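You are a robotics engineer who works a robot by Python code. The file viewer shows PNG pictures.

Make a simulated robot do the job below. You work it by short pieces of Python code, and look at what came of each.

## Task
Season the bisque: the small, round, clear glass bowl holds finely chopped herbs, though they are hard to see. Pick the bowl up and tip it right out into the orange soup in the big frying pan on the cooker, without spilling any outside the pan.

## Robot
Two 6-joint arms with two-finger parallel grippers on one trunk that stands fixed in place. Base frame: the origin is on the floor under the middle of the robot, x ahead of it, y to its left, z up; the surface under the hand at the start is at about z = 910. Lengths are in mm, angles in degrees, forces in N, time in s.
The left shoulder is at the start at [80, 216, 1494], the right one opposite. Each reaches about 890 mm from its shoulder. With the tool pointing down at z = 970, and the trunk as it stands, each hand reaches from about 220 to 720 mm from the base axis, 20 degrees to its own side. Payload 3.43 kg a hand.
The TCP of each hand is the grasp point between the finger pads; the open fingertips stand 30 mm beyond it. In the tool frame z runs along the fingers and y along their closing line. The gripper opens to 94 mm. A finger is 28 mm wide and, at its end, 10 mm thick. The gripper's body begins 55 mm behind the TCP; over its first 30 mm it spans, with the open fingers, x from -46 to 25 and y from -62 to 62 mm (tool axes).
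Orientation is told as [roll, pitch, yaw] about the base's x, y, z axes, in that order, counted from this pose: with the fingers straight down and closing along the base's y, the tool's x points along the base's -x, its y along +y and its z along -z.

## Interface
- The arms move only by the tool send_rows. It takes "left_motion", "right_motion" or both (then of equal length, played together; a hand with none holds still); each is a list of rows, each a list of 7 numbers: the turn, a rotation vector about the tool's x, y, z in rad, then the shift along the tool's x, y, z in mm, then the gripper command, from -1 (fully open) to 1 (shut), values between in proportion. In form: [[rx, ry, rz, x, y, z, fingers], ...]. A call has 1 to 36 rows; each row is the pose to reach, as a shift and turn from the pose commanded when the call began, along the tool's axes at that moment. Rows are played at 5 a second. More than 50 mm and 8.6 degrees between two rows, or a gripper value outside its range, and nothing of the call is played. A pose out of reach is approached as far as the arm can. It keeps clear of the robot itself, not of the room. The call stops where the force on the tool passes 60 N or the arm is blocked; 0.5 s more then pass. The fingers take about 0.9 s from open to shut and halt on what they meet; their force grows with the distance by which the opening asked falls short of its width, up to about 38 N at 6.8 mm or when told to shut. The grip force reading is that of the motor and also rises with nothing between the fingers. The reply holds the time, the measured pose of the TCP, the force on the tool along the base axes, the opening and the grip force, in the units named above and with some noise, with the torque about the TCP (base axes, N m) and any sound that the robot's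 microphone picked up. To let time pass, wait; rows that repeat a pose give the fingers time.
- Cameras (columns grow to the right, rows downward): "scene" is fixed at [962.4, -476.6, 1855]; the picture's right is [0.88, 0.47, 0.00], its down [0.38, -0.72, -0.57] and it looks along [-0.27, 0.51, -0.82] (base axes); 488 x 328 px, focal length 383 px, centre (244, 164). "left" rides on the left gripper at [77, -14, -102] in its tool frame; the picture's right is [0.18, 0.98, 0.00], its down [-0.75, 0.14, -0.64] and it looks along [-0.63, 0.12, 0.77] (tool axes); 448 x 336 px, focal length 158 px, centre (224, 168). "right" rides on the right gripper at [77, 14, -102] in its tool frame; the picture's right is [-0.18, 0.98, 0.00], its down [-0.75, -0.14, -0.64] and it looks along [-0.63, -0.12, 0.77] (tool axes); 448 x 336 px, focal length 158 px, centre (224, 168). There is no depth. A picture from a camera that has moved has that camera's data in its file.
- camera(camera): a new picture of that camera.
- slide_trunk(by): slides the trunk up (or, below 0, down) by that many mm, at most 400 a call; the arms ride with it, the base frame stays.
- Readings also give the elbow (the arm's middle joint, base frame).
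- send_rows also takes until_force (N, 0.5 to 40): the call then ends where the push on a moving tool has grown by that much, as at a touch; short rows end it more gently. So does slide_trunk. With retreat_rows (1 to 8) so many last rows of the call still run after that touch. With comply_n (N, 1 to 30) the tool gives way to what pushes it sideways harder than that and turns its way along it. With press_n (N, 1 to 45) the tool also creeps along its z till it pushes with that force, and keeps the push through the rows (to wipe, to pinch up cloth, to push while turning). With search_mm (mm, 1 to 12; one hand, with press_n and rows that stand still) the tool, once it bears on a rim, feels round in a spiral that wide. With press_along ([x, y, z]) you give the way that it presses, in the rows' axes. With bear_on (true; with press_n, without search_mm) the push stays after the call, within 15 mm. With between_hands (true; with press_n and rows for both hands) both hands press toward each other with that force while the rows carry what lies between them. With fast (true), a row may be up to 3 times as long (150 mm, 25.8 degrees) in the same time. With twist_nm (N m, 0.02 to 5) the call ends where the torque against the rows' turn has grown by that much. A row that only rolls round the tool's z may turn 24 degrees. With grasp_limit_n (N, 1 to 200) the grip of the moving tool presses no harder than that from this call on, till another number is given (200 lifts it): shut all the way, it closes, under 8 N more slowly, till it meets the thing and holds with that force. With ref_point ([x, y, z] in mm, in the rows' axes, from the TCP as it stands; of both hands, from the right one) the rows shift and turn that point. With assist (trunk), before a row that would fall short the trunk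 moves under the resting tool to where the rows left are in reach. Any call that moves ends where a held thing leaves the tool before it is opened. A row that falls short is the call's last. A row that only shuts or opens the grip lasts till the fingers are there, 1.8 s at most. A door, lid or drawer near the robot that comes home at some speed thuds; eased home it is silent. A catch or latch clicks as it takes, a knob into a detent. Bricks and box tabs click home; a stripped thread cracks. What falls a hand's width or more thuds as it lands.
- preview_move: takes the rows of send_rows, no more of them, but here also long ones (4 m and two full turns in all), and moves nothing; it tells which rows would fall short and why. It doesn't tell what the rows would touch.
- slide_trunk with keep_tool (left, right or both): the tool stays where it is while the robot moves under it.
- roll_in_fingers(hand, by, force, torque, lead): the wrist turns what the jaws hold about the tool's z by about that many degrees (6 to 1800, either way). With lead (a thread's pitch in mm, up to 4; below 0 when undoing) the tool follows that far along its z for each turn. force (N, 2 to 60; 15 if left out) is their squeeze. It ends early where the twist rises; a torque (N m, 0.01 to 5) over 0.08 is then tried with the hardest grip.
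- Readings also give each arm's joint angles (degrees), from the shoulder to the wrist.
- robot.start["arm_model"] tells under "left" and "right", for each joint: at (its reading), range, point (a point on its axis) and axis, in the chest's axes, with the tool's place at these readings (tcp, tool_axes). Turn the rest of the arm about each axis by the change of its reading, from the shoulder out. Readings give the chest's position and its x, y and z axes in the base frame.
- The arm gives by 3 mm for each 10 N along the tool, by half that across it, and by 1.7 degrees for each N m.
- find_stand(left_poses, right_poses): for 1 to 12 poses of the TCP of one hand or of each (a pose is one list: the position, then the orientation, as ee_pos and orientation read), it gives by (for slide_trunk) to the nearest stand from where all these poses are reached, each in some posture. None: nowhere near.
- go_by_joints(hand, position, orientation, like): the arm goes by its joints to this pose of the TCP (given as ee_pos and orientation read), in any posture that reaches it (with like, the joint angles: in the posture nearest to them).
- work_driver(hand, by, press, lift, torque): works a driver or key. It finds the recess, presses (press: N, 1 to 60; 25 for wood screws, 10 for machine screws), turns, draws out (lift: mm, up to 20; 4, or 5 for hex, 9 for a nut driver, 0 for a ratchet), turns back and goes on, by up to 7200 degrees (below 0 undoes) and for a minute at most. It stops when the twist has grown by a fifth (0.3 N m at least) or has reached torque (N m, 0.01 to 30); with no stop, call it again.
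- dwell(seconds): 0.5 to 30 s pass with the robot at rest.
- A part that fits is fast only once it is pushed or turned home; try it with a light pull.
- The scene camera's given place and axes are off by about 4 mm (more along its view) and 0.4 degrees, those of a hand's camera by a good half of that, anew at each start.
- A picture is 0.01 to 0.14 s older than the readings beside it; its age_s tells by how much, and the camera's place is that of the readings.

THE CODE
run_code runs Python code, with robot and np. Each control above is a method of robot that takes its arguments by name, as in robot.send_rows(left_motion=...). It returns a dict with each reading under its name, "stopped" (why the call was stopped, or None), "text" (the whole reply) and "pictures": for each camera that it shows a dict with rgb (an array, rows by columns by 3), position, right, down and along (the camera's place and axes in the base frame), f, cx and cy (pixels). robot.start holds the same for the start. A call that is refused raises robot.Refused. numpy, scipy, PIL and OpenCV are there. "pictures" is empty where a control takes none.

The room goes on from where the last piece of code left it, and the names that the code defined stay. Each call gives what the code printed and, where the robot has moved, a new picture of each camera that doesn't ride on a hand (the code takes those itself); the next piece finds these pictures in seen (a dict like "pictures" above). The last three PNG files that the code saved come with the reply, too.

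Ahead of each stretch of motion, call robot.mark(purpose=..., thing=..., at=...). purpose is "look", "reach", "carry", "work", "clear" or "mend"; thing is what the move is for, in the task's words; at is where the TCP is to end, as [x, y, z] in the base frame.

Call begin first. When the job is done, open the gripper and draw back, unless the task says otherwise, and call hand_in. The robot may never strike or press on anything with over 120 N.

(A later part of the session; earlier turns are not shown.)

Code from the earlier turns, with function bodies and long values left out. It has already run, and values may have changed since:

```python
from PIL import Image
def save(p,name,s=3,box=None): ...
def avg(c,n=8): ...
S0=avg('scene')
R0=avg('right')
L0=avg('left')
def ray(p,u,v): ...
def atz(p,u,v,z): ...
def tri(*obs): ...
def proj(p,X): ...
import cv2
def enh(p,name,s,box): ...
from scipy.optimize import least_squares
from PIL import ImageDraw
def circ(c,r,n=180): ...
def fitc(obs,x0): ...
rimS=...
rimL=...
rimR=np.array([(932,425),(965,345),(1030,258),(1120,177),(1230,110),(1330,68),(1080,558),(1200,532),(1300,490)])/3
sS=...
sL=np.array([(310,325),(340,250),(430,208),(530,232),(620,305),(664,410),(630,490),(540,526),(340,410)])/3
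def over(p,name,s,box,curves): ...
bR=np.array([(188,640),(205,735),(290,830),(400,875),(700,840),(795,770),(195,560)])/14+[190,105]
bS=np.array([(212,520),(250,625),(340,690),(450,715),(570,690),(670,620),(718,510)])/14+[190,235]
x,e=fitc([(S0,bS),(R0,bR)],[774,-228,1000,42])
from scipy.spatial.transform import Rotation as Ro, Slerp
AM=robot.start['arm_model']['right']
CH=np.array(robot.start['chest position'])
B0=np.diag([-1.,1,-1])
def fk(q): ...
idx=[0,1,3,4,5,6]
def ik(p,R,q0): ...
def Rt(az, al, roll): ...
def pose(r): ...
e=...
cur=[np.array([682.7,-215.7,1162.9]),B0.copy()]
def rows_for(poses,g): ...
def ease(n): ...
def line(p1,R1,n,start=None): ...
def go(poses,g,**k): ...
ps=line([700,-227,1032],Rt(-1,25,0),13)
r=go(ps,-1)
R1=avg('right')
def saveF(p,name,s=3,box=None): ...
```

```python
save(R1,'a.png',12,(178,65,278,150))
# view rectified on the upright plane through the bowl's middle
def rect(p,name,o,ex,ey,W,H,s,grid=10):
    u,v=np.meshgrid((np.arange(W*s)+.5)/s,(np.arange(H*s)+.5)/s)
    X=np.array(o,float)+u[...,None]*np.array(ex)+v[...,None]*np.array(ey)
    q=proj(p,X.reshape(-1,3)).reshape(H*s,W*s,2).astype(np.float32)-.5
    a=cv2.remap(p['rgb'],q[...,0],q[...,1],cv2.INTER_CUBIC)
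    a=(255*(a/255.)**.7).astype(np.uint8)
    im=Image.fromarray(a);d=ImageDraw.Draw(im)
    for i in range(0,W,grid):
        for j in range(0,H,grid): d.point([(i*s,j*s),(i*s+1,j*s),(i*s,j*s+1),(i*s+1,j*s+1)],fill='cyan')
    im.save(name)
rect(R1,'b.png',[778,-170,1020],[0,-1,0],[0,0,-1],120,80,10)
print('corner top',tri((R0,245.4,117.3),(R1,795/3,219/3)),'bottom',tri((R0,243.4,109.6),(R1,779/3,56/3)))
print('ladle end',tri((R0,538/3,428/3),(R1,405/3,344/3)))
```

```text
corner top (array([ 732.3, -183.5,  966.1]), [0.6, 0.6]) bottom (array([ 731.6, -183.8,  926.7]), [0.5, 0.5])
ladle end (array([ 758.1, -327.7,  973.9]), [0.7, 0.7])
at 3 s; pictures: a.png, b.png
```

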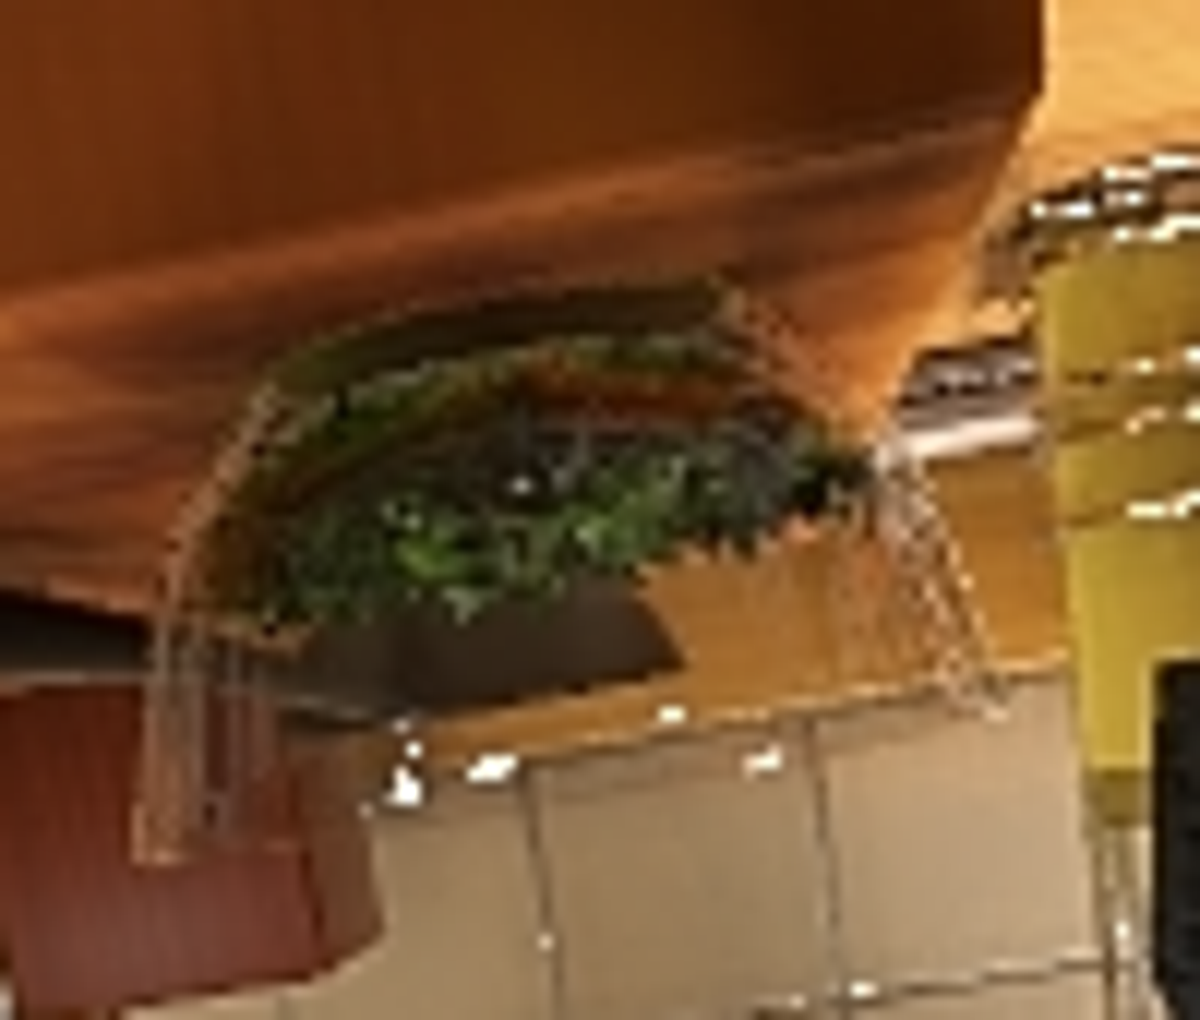

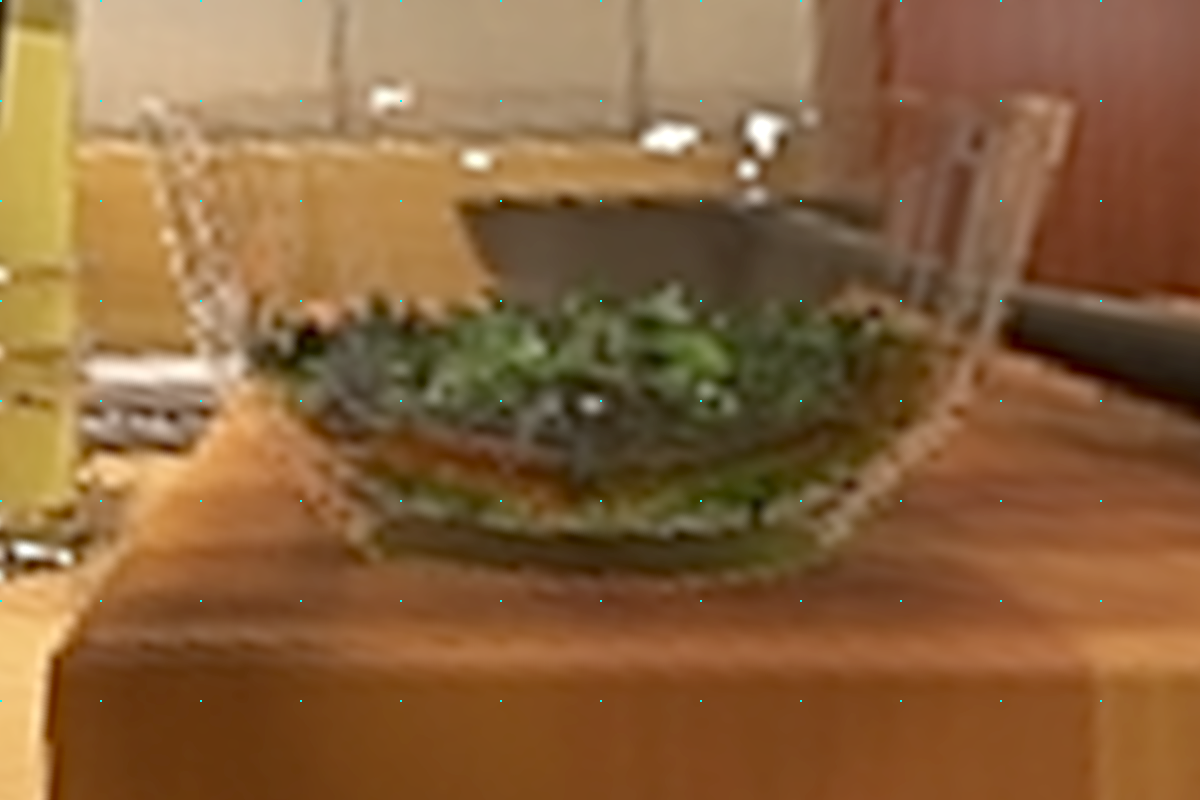

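```python
p1,Rr1=pose(r)
def T(pts,pp=None): 
    pp=pp or (p1,Rr1); return np.array(pts)@pp[1].T+pp[0]
def seg(a,b,n=15): return np.linspace(a,b,n)
def fingers(w,pp=None):
    out=[]
    for s in (1,-1):
        y=s*w/2
        out+= [seg([14,y,-30],[14,y,30]),seg([-14,y,-30],[-14,y,30]),seg([14,y,30],[-14,y,30],8)]
    return T(np.vstack(out),pp)
st=pose(robot.start)
def bright(p,g=.6):
    q=dict(p);q['rgb']=(255*(p['rgb']/255.)**g).astype(np.uint8);return q
over(bright(R0),'a.png',8,(140,100,320,210),[(fingers(94,st),'cyan'),(circ([774.5,-229.2,1010],44.6,50),'yellow')])
over(bright(R1),'b.png',8,(140,80,320,210),[(fingers(94),'cyan'),(circ([774.5,-229.2,1010],44.6,50),'yellow'),(circ([774.5,-229.2,966],22.5,30),'yellow')])
S1=avg('scene')
over(S1,'c.png',10,(140,195,260,300),[(fingers(94),'cyan'),(circ([774.5,-229.2,1010],44.6,50),'yellow'),(np.array([[732,-183.5,966]]),'red')])
print(st[1].T@(R0['position']-st[0]),Rr1.T@(R1['position']-p1))
```

```text
[  77.5   13.3 -101.2] [  77.38374964   13.78418249 -101.52340422]
at 3 s; pictures: a.png, b.png, c.png
```

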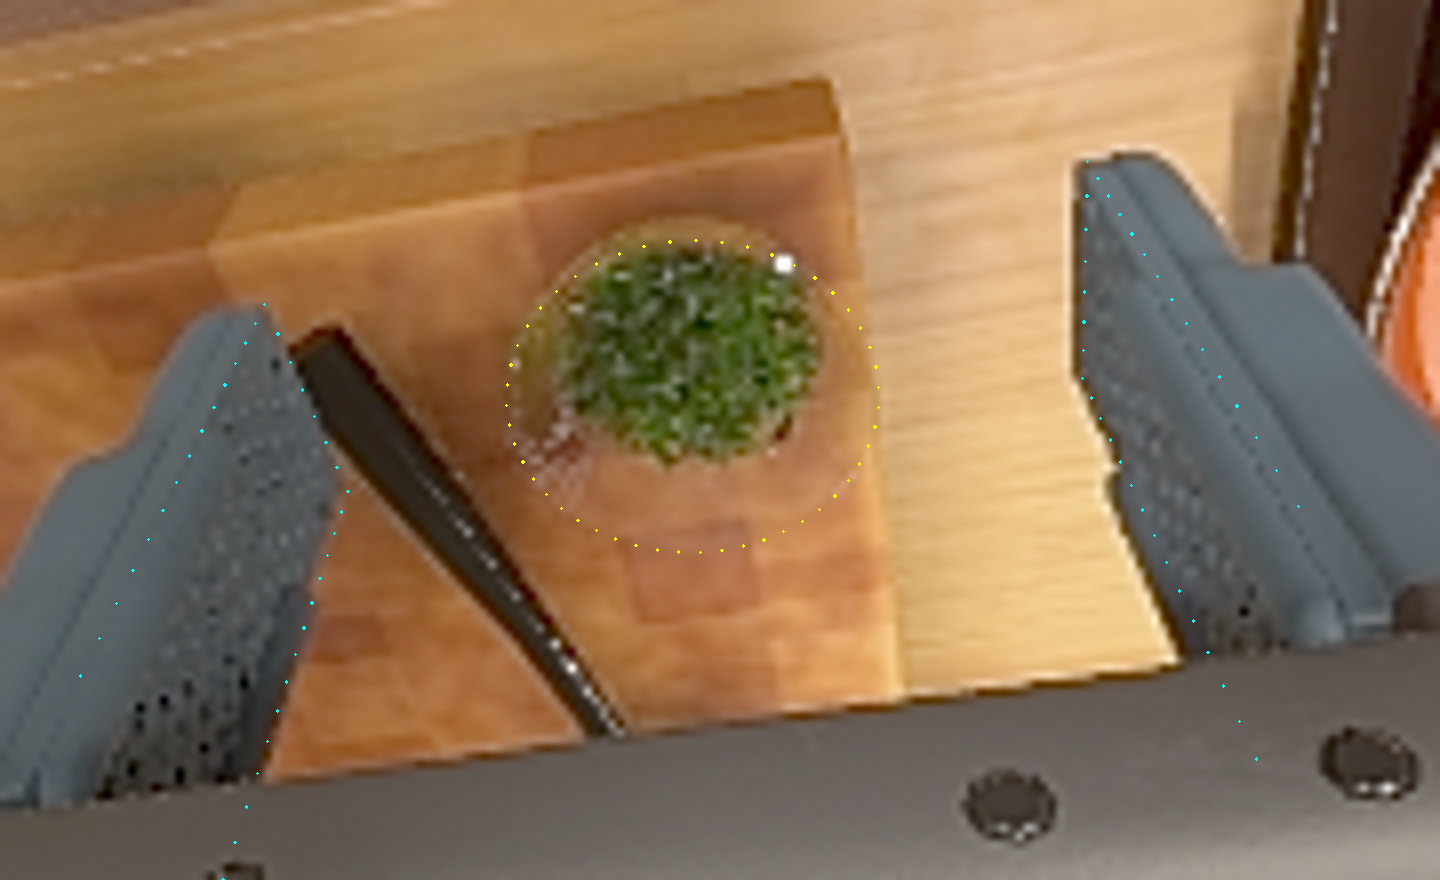

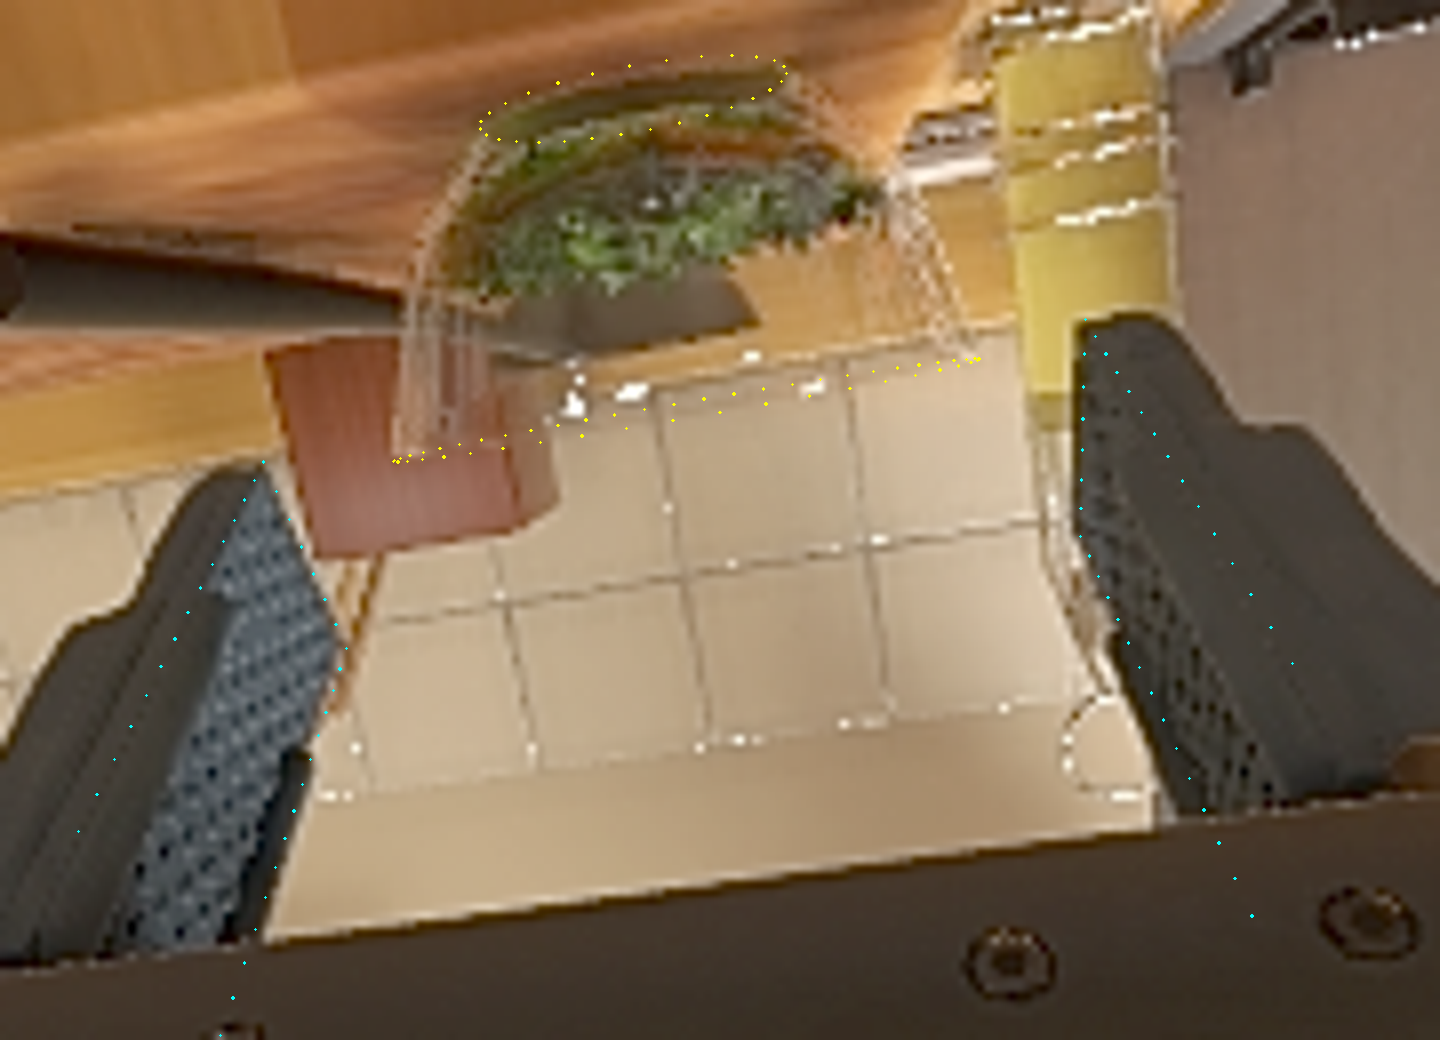

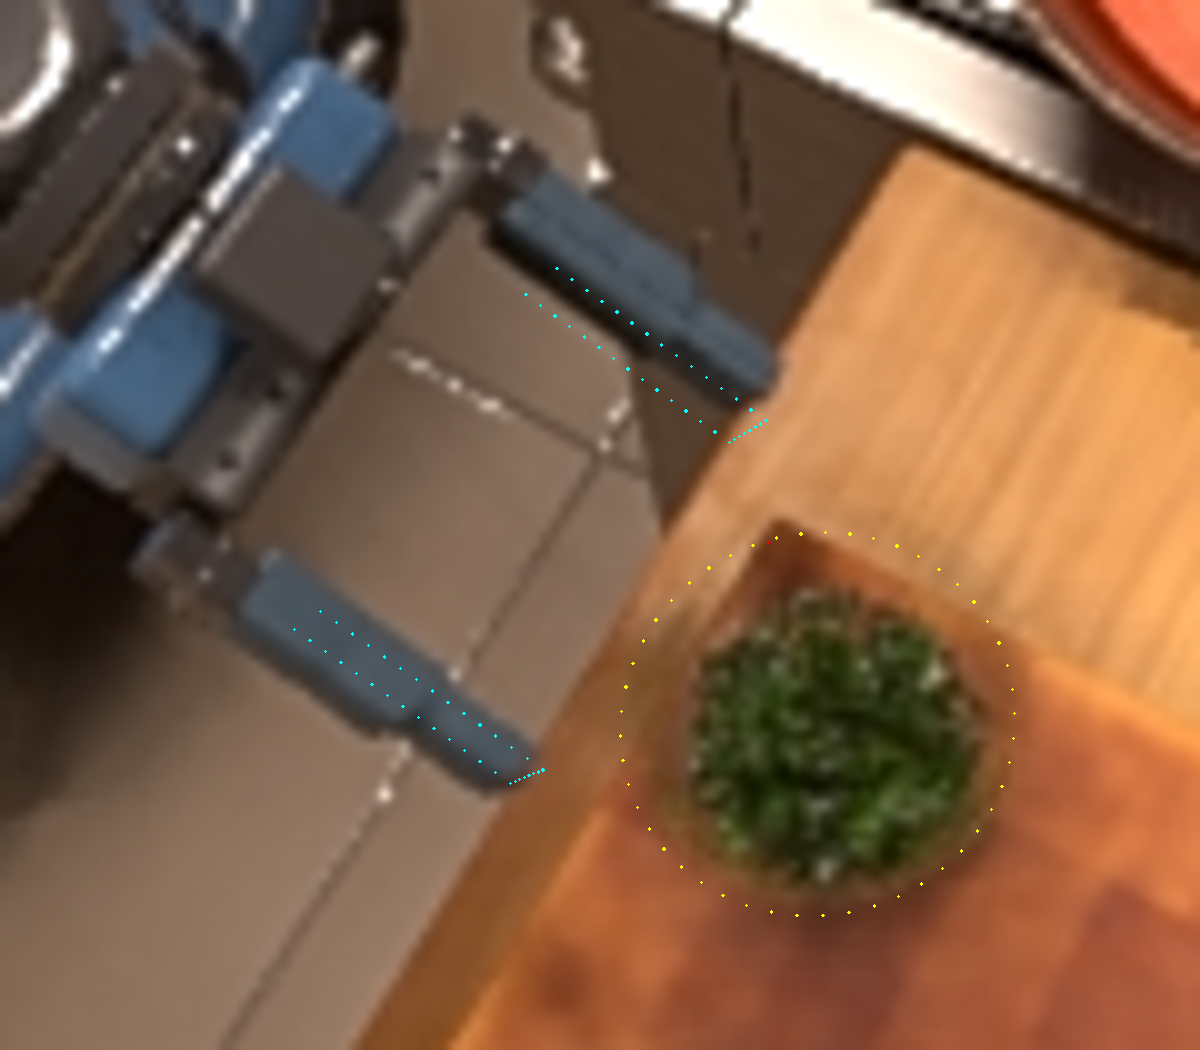

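```python
G=np.array([774,-228.4,1006.]);RG=Rt(-1,25,0)
robot.mark(purpose='reach',thing='small glass bowl of herbs',at=list(G))
r=go(line(G-45*RG[:,2],RG,5),-1)
R2=avg('right');p1,Rr1=pose(r)
over(bright(R2),'b.png',8,(140,80,320,210),[(fingers(94),'cyan'),(circ([774,-229.2,1010],44.6,50),'yellow'),(circ([774,-229.2,966],22.5,30),'yellow')])
rect(R2,'a.png',[774,-170,1020],[0,-1,0],[0,0,-1],120,80,10);print(R2['position'])
```

```text
time: 4.5
left_ee_pos: [682.7, 215.7, 1168.7]
right_ee_pos: [733.0, -227.8, 1024.9]
right_orientation: [0.1, -64.8, -1.0]
right_force: [-0.6, 0.4, -0.2]
right_moment: [0.04, 0.0, -0.01]
right_opening: 93.9
right_grasp_force: 0.1
right_joint angles: [1.0, 18.7, 0.0, 68.9, 0.0, -22.8, 0.1]
right_elbow: [234.4, -219.5, 1163.1]
right joints allow a turn about the tool's z of: [170.0, -170.0]
trunk travel left (down, up): [-825.0, 15.0]
chest position: [1.7, 0.3, 1494.2]
chest axes: [[1.0, 0.0, -0.0003], [0.0, 1.0, 0.0], [0.0003, 0.0, 1.0]]
[ 608.5 -210.8  998.6]
at 4 s; pictures: scene, b.png, a.png
```

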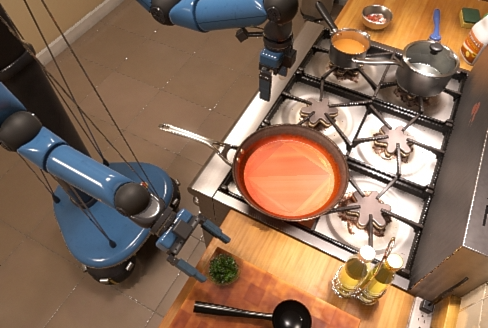

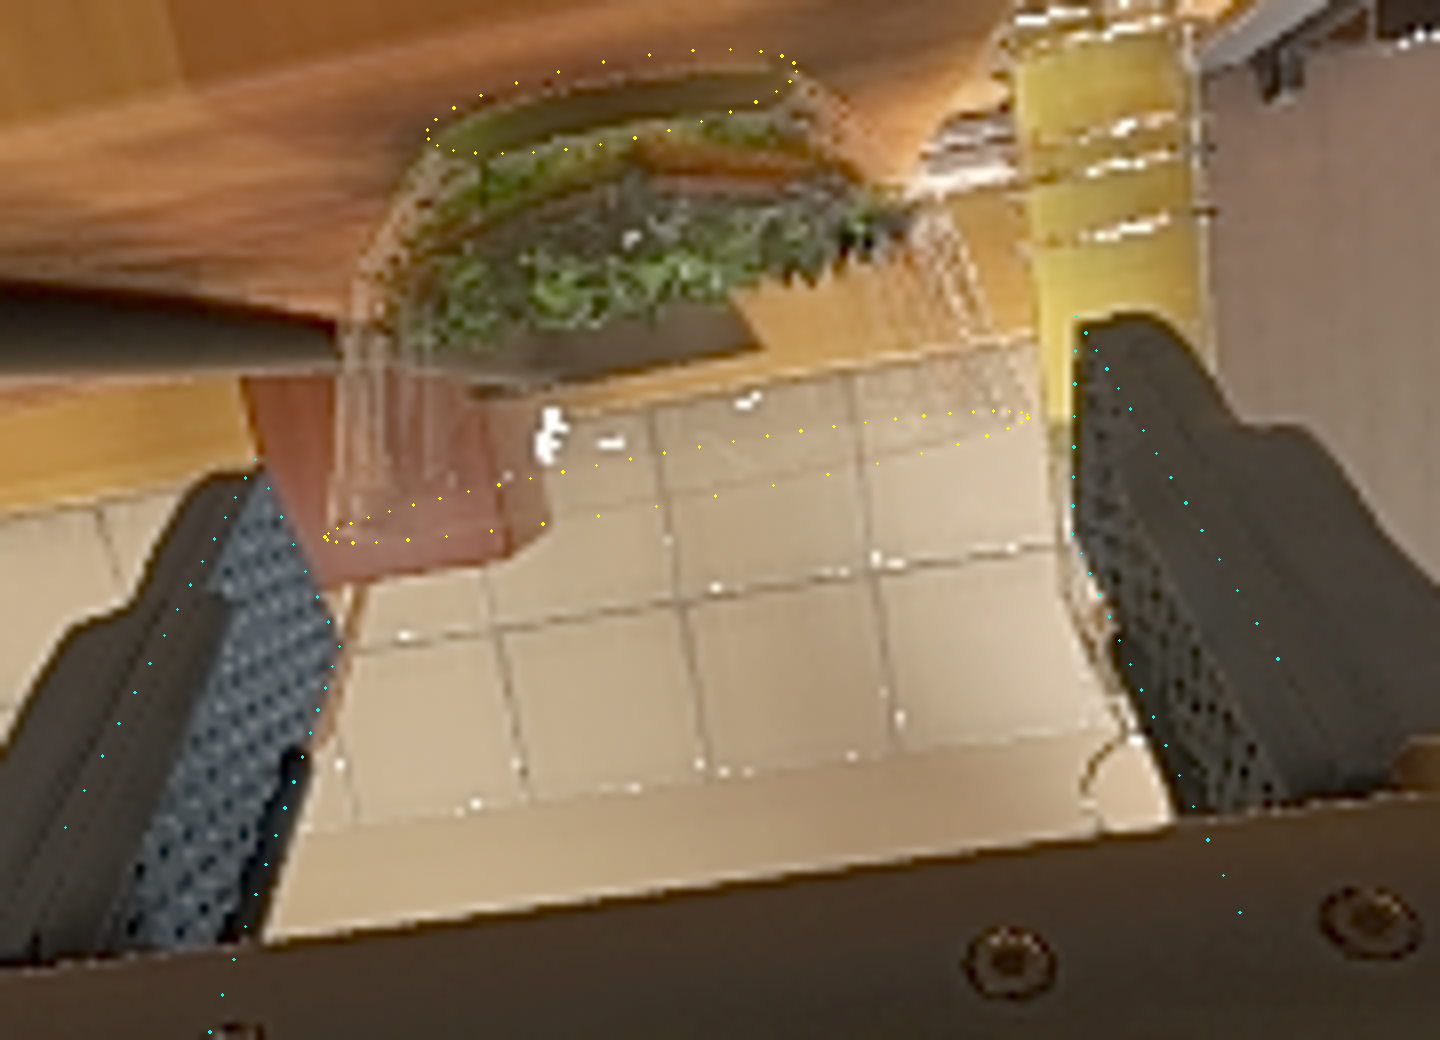

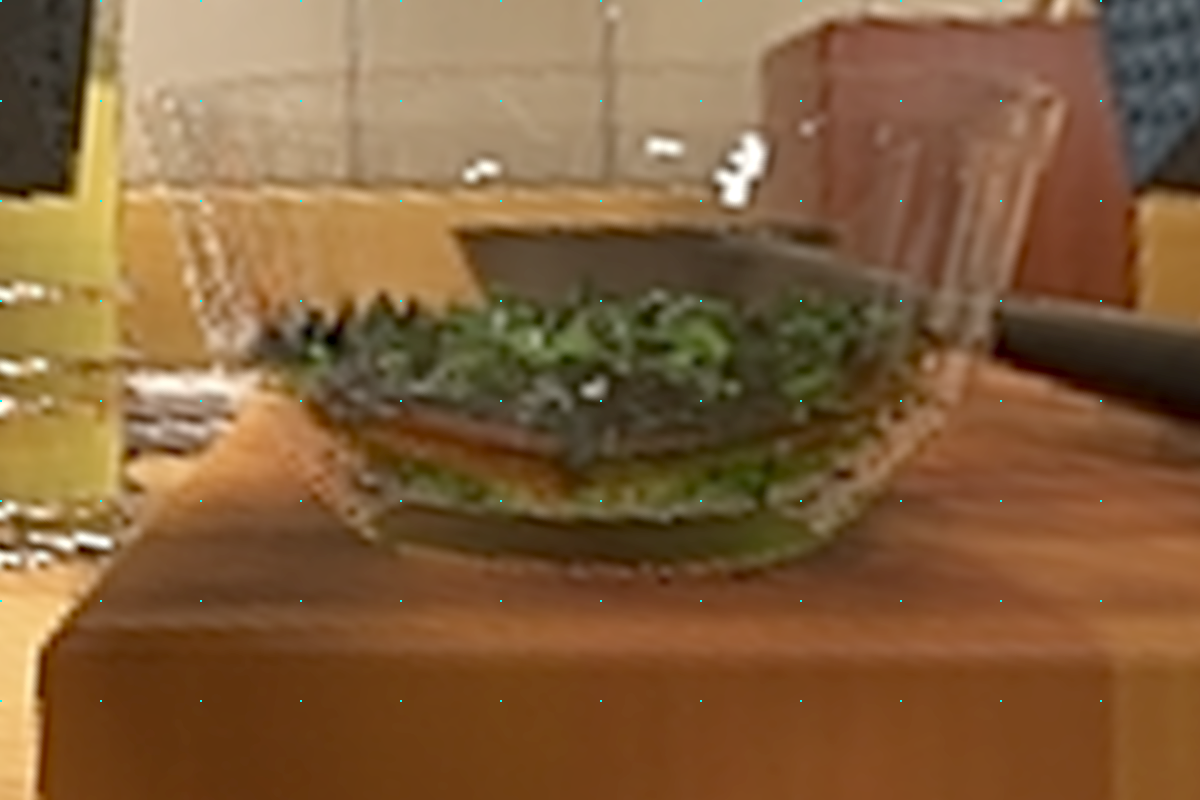

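```python
G=np.array([773.5,-228.8,1007.])
r=go(line(G,RG,6),-1)
R3=avg('right');p1,Rr1=pose(r)
over(bright(R3),'a.png',7,(130,70,330,220),[(fingers(94),'cyan'),(circ([774,-229.2,1010],44.6,50),'yellow'),(circ([774,-229.2,966],22.5,30),'yellow')])
save(avg('scene'),'b.png',10,(160,215,270,310))
```

```text
time: 6.1
left_ee_pos: [682.7, 215.7, 1168.7]
right_ee_pos: [774.0, -228.6, 1006.1]
right_orientation: [0.1, -64.8, -1.1]
right_force: [-0.1, -0.3, -0.9]
right_moment: [-0.01, -0.02, 0.02]
right_opening: 93.9
right_grasp_force: 0.2
right_joint angles: [1.1, 27.9, 0.0, 51.2, 0.3, -14.2, -0.3]
right_elbow: [280.3, -221.7, 1192.4]
right joints allow a turn about the tool's z of: [170.0, -170.0]
trunk travel left (down, up): [-825.0, 15.0]
chest position: [1.6, 0.3, 1494.2]
chest axes: [[1.0, 0.0, -0.0003], [0.0, 1.0, 0.0], [0.0003, 0.0, 1.0]]
at 6 s; pictures: scene, a.png, b.png
```

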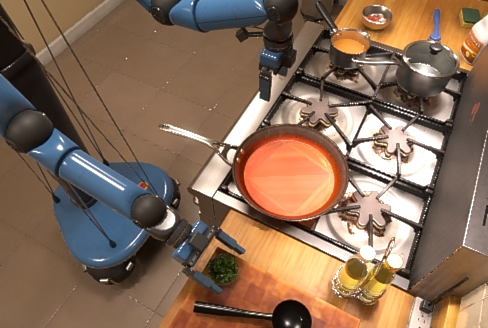

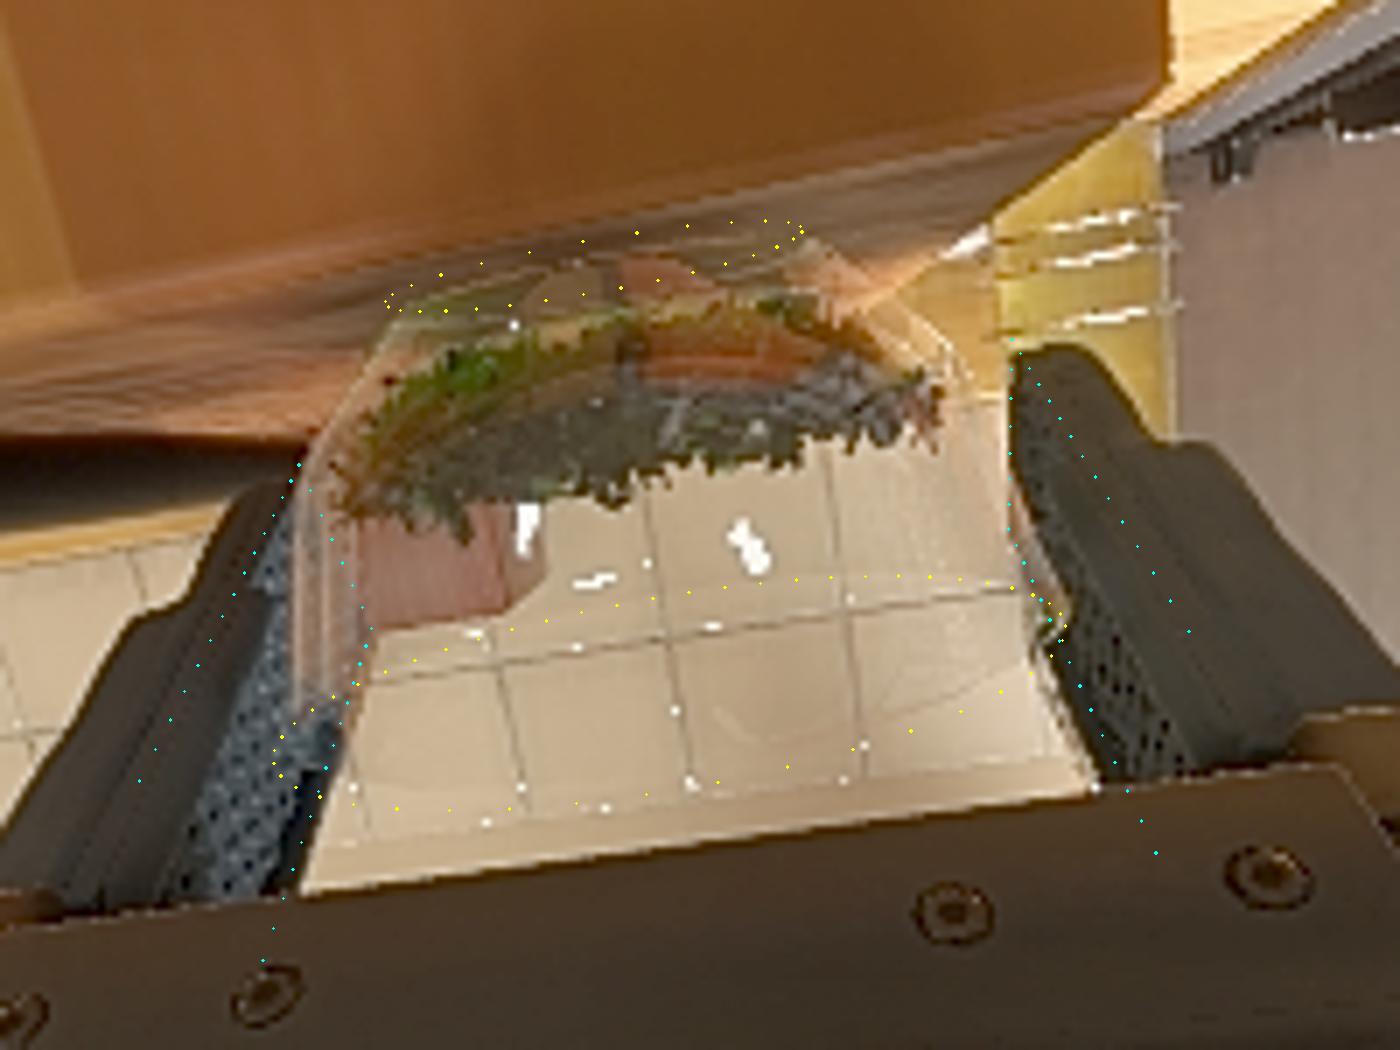

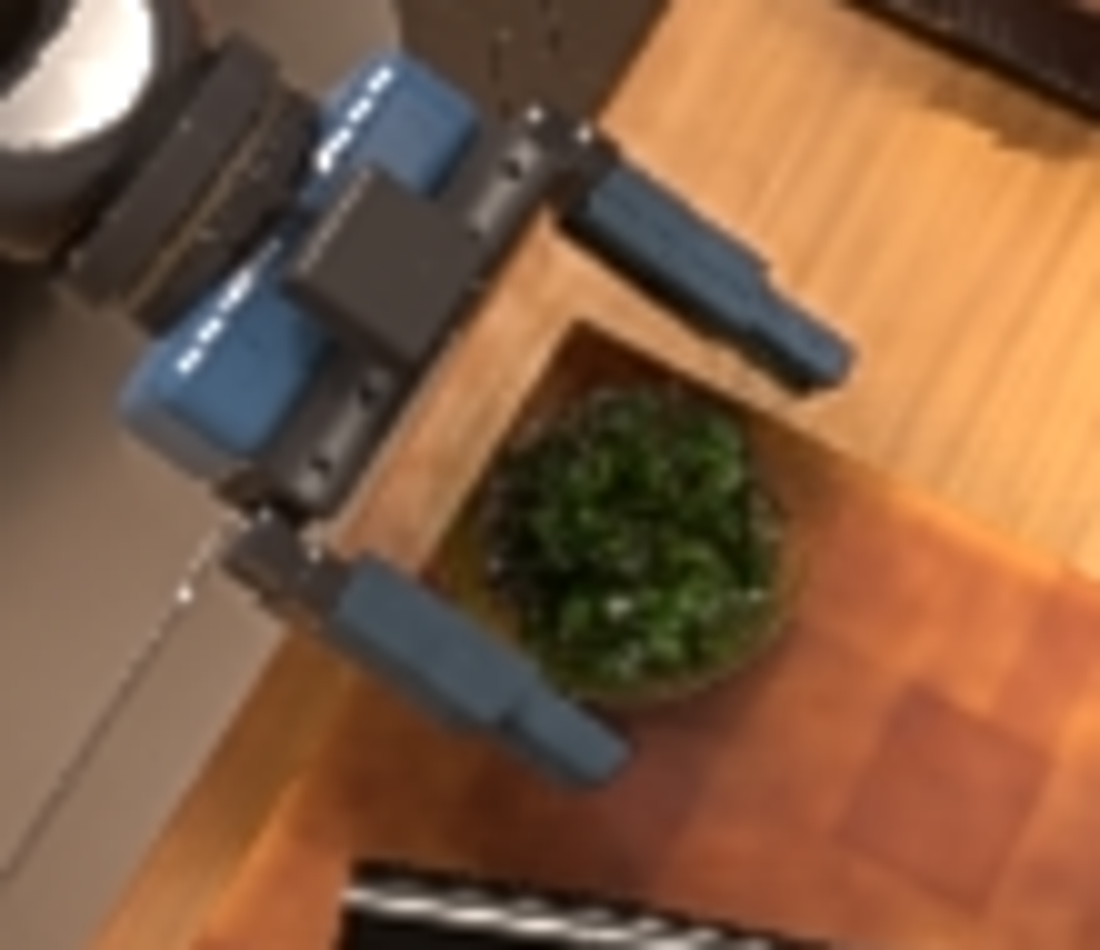

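```python
r=go([(G,RG)],1,grasp_limit_n=25)
R4=avg('right');p1,Rr1=pose(r)
over(bright(R4),'a.png',7,(130,70,330,220),[(circ([774,-229.2,1010],44.6,50),'yellow'),(circ([774,-229.2,966],22.5,30),'yellow')])
save(avg('scene'),'b.png',10,(160,215,270,310))
```

```text
time: 6.6
left_ee_pos: [682.8, 215.7, 1168.6]
right_ee_pos: [773.4, -227.1, 1004.8]
right_orientation: [0.1, -64.8, -1.1]
right_force: [0.5, -0.1, 0.9]
right_mean force: [0.07, -0.01, -0.05]
right_moment: [-0.03, -0.01, -0.01]
right_opening: 92.2
right_grasp_force: 16.2
right_joint angles: [1.1, 28.0, 0.0, 50.9, 0.3, -14.1, -0.3]
right_elbow: [282.7, -219.7, 1191.7]
right joints allow a turn about the tool's z of: [170.0, -170.0]
trunk travel left (down, up): [-825.0, 15.0]
chest position: [1.8, 0.3, 1494.2]
chest axes: [[1.0, 0.0, -0.0004], [0.0, 1.0, 0.0], [0.0004, 0.0, 1.0]]
at 7 s; pictures: scene, a.png, b.png
```

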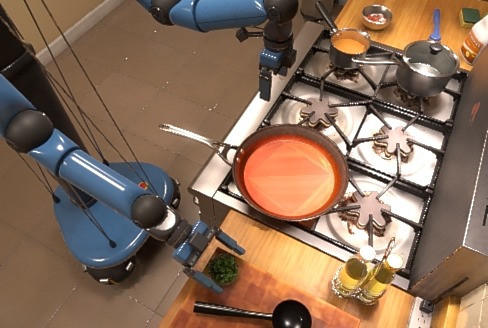

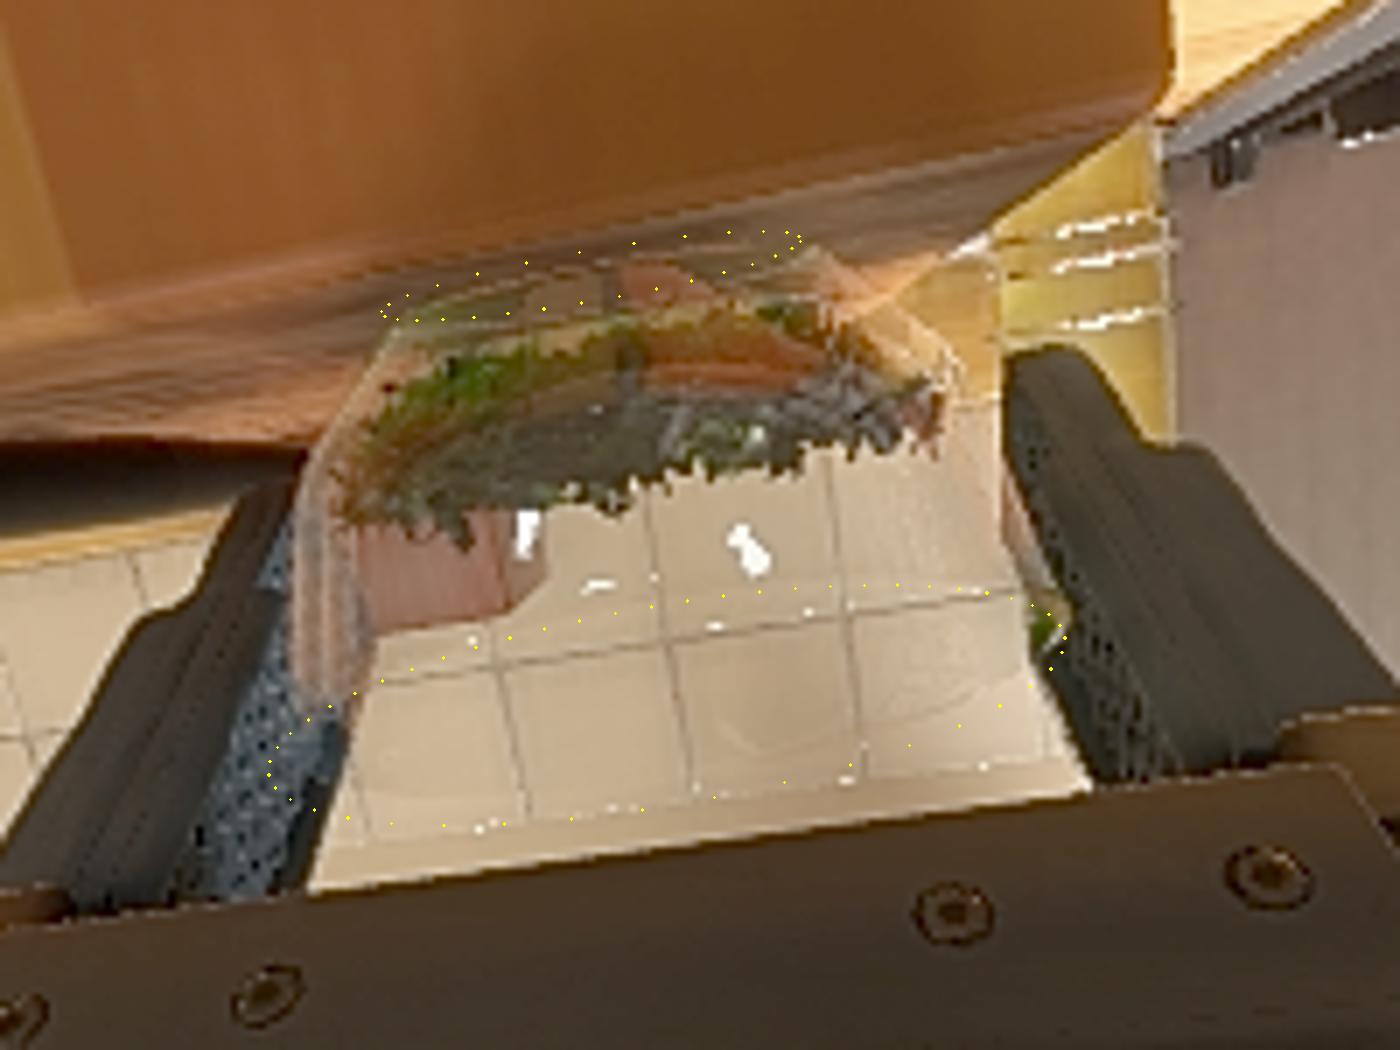

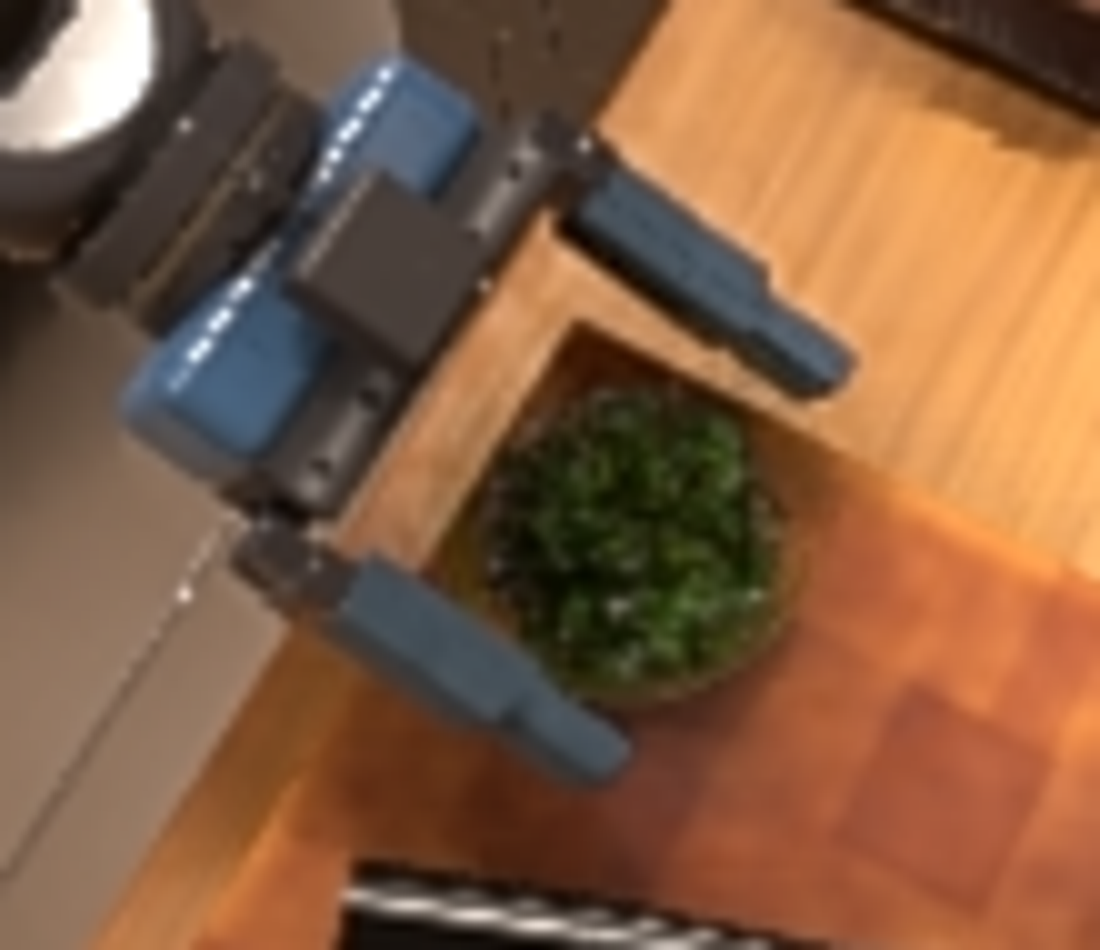

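```python
c=robot.camera(camera='right');print(c['text'],[k for k in c])
if 'right_opening' not in c:
    c=robot.dwell(seconds=0.5);print(c['text'])
R4=avg('right')
save(bright(R4),'a.png',7,(130,70,330,220))
```

```text
taken ['stopped', 'text', 'taken', 'pictures']
time: 7.1
left_ee_pos: [682.1, 215.0, 1170.1]
left_orientation: [-0.1, 0.1, 0.0]
left_force: [-0.5, -0.2, -1.3]
left_mean force: [0.0, 0.21, 0.15]
left_moment: [0.0, 0.02, -0.02]
left_opening: 94.0
left_grasp_force: 0.2
left_joint angles: [0.0, 48.7, 0.0, 64.9, 0.0, -113.6, 0.0]
left_elbow: [374.9, 216.2, 1281.1]
right_ee_pos: [773.8, -227.2, 1004.8]
right_orientation: [0.1, -64.7, -1.1]
right_force: [0.2, 0.2, -0.1]
right_mean force: [-0.03, 0.26, -0.03]
right_moment: [-0.01, -0.04, 0.0]
right_opening: 92.1
right_grasp_force: 22.0
right_joint angles: [1.1, 28.1, 0.0, 50.8, 0.3, -14.2, -0.3]
right_elbow: [280.3, -220.0, 1192.0]
trunk travel left (down, up): [-825.0, 15.0]
chest position: [1.9, 0.2, 1494.2]
chest axes: [[1.0, 0.0, -0.0005], [0.0, 1.0, 0.0001], [0.0005, -0.0001, 1.0]]
at 7 s; pictures: scene, a.png
```

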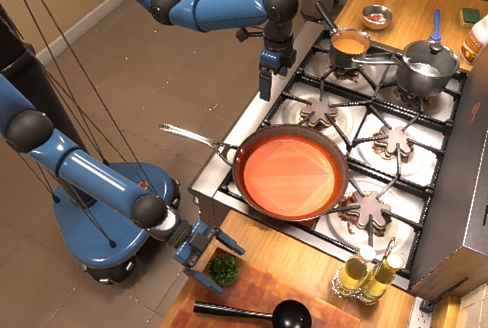

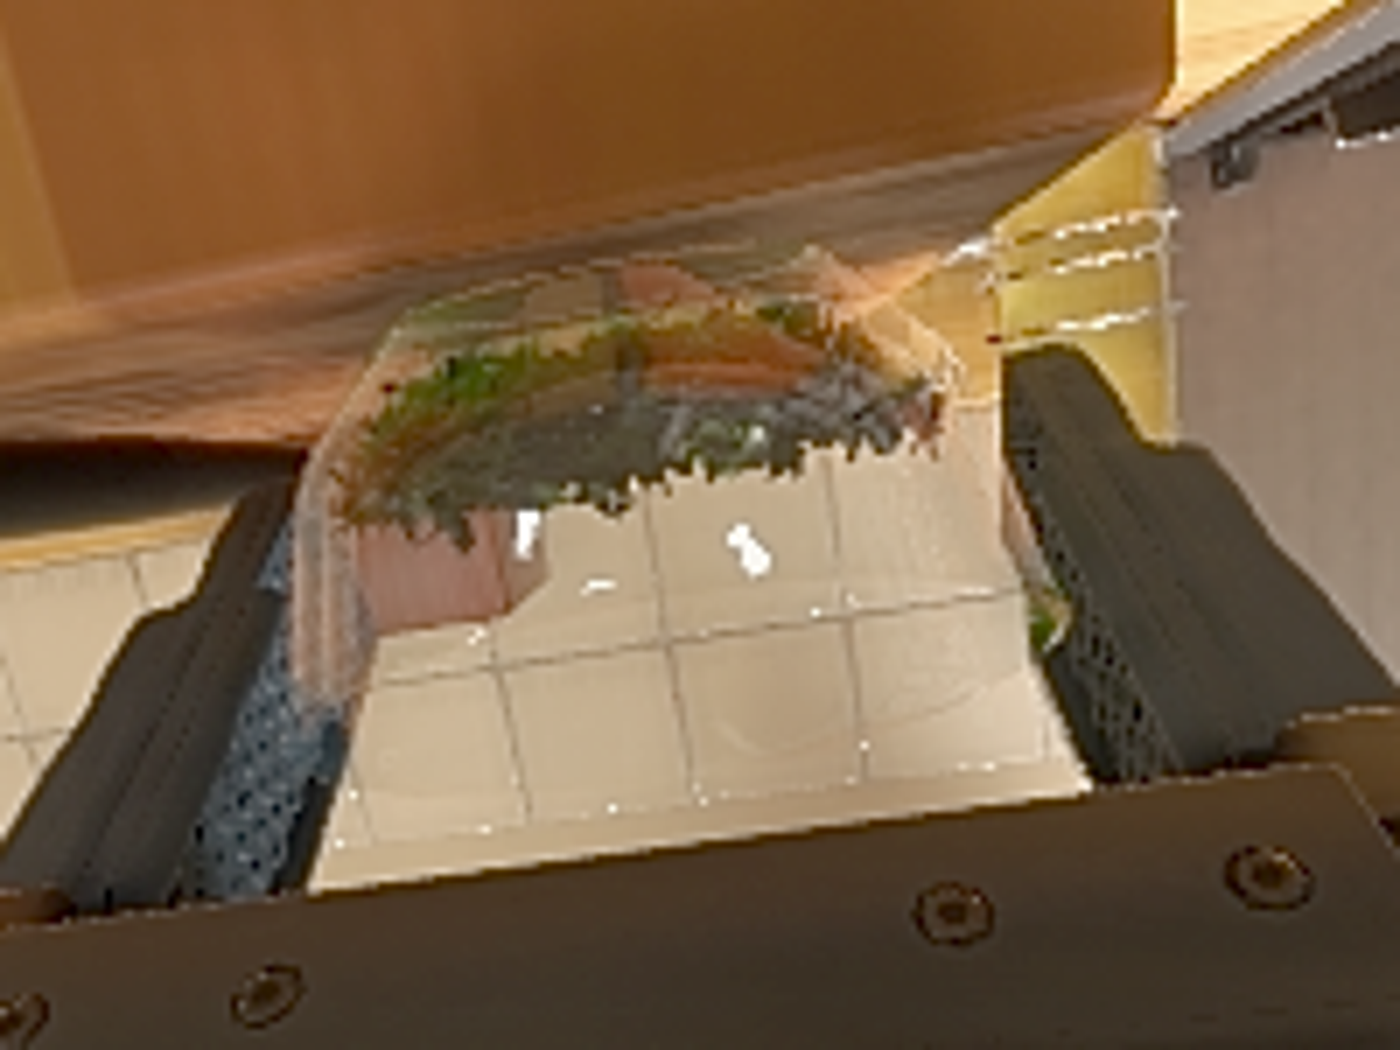

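```python
print('fork',tri((S0,655/3,440/3),(L0,395/3,50/3)))
print('handle end',[atz(S1,160.5,127,z).round() for z in (980,1010,1040)])
ub=RG.T@[0,0,1]; cb=RG.T@np.array([1.,0,4])     # bowl axis and rim centre in the tool frame
from scipy.interpolate import PchipInterpolator as Pc
al=Pc([0,45,90,125,168],[25,34,38,33,15])
def pourpose(phi):
    p=np.array([Pc([0,90,168],[765,765,768])(phi),Pc([0,90,168],[45,55,72])(phi),Pc([0,90,168],[1075,1056,1060])(phi)])
    az=np.degrees(np.arctan2(p[1]+215.5,p[0]-81))
    return p,Rt(az,float(al(phi)),phi)
q=np.array(c['right_joint angles'])
for phi in list(range(0,168,15))+[168]:
    p,R=pourpose(phi);q,e=ik(p,R,q);u=R@ub
    d=np.array([0,0,-1.])+u*u[2];d/=np.linalg.norm(d)+1e-9
    lip=p+R@cb+45*d
    fing=min((p+R@np.array([a,b,30]))[2] for a in(-14,14) for b in(-57,57))
    print(phi,q.round(0),round(e,1),'tilt',np.degrees(np.arccos(np.clip(u[2],-1,1))).round(),'lip',lip.round(),'off finger',np.degrees(np.arccos(d@R[:,1])).round(),'finger z',round(fing),'cam',(p+R@[77,14,-102]).round())
robot.mark(purpose='carry',thing='small glass bowl of herbs',at=[765,45,1075])
r=go(line([771,-222,1052],Rt(-0.5,25,0),5),1)
R5=avg('right')
save(bright(R5),'a.png',7,(130,70,330,220))
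```

```text
fork (array([600.8,  77.1, 995.3]), [12.2, 12.2])
handle end [array([392.,  67., 980.]), array([ 412.,   48., 1010.]), array([ 431.,   29., 1040.])]
0 [-21.  33.   0.  54.   0. -23.  -0.] 0.0 tilt 0.0 lip [ 766.   45. 1079.] off finger 90.0 finger z 1050 cam [ 643.   14. 1048.]
15 [-21.  35.   0.  53.   0. -26. -15.] 0.0 tilt 14.0 lip [ 759.   91. 1063.] off finger 18.0 finger z 1031 cam [ 649.   -5. 1050.]
30 [-21.  36.   0.  52.   0. -29. -30.] 0.0 tilt 27.0 lip [ 755.   88. 1048.] off finger 21.0 finger z 1015 cam [ 657.  -22. 1056.]
45 [-21.  37.   0.  51.   0. -31. -45.] 0.0 tilt 40.0 lip [ 753.   84. 1036.] off finger 24.0 finger z 1003 cam [ 669.  -36. 1065.]
60 [-21.  38.   0.  49.   0. -33. -60.] 0.0 tilt 52.0 lip [ 752.   79. 1025.] off finger 27.0 finger z 995 cam [ 682.  -46. 1077.]
75 [-21.  39.   0.  48.   0. -34. -75.] 0.0 tilt 64.0 lip [ 752.   73. 1018.] off finger 31.0 finger z 992 cam [ 696.  -50. 1092.]
90 [-22.  39.   0.  47.   0. -35. -90.] 0.0 tilt 75.0 lip [ 755.   67. 1013.] off finger 35.0 finger z 993 cam [ 711.  -49. 1108.]
105 [ -22.   39.    0.   47.    0.  -33. -105.] 0.0 tilt 86.0 lip [ 760.   63. 1011.] off finger 39.0 finger z 991 cam [ 722.  -44. 1122.]
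120 [ -22.   38.    0.   47.    0.  -29. -120.] 0.0 tilt 98.0 lip [ 768.   60. 1010.] off finger 44.0 finger z 993 cam [ 728.  -34. 1135.]
135 [ -22.   38.    0.   46.    0.  -24. -135.] 0.0 tilt 110.0 lip [ 777.   60. 1012.] off finger 50.0 finger z 998 cam [ 730.  -21. 1147.]
150 [ -22.   37.    0.   45.    0.  -16. -150.] 0.0 tilt 123.0 lip [ 788.   64. 1017.] off finger 57.0 finger z 1008 cam [ 723.   -6. 1154.]
165 [ -23.   37.    0.   40.    0.   -4. -165.] 0.0 tilt 136.0 lip [ 798.   73. 1025.] off finger 69.0 finger z 1024 cam [ 709.   11. 1157.]
168 [ -23.   37.    0.   39.    1.   -1. -169.] 0.0 tilt 138.0 lip [ 799.   76. 1026.] off finger 72.0 finger z 1028 cam [ 706.   14. 1156.]
time: 8.5
left_ee_pos: [682.1, 215.0, 1170.1]
right_ee_pos: [771.2, -222.4, 1050.7]
right_orientation: [0.3, -64.8, -0.8]
right_force: [0.5, -0.6, -1.4]
right_moment: [0.03, 0.01, 0.02]
right_opening: 92.1
right_grasp_force: 22.3
right_joint angles: [0.5, 25.2, 0.0, 63.9, -0.1, -24.4, 0.2]
right_elbow: [267.7, -213.8, 1183.1]
right joints allow a turn about the tool's z of: [170.0, -170.0]
trunk travel left (down, up): [-825.0, 15.0]
chest position: [1.9, 0.3, 1494.2]
chest axes: [[1.0, 0.0, -0.0005], [0.0, 1.0, 0.0], [0.0005, 0.0, 1.0]]
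at 9 s; pictures: scene, a.png
```

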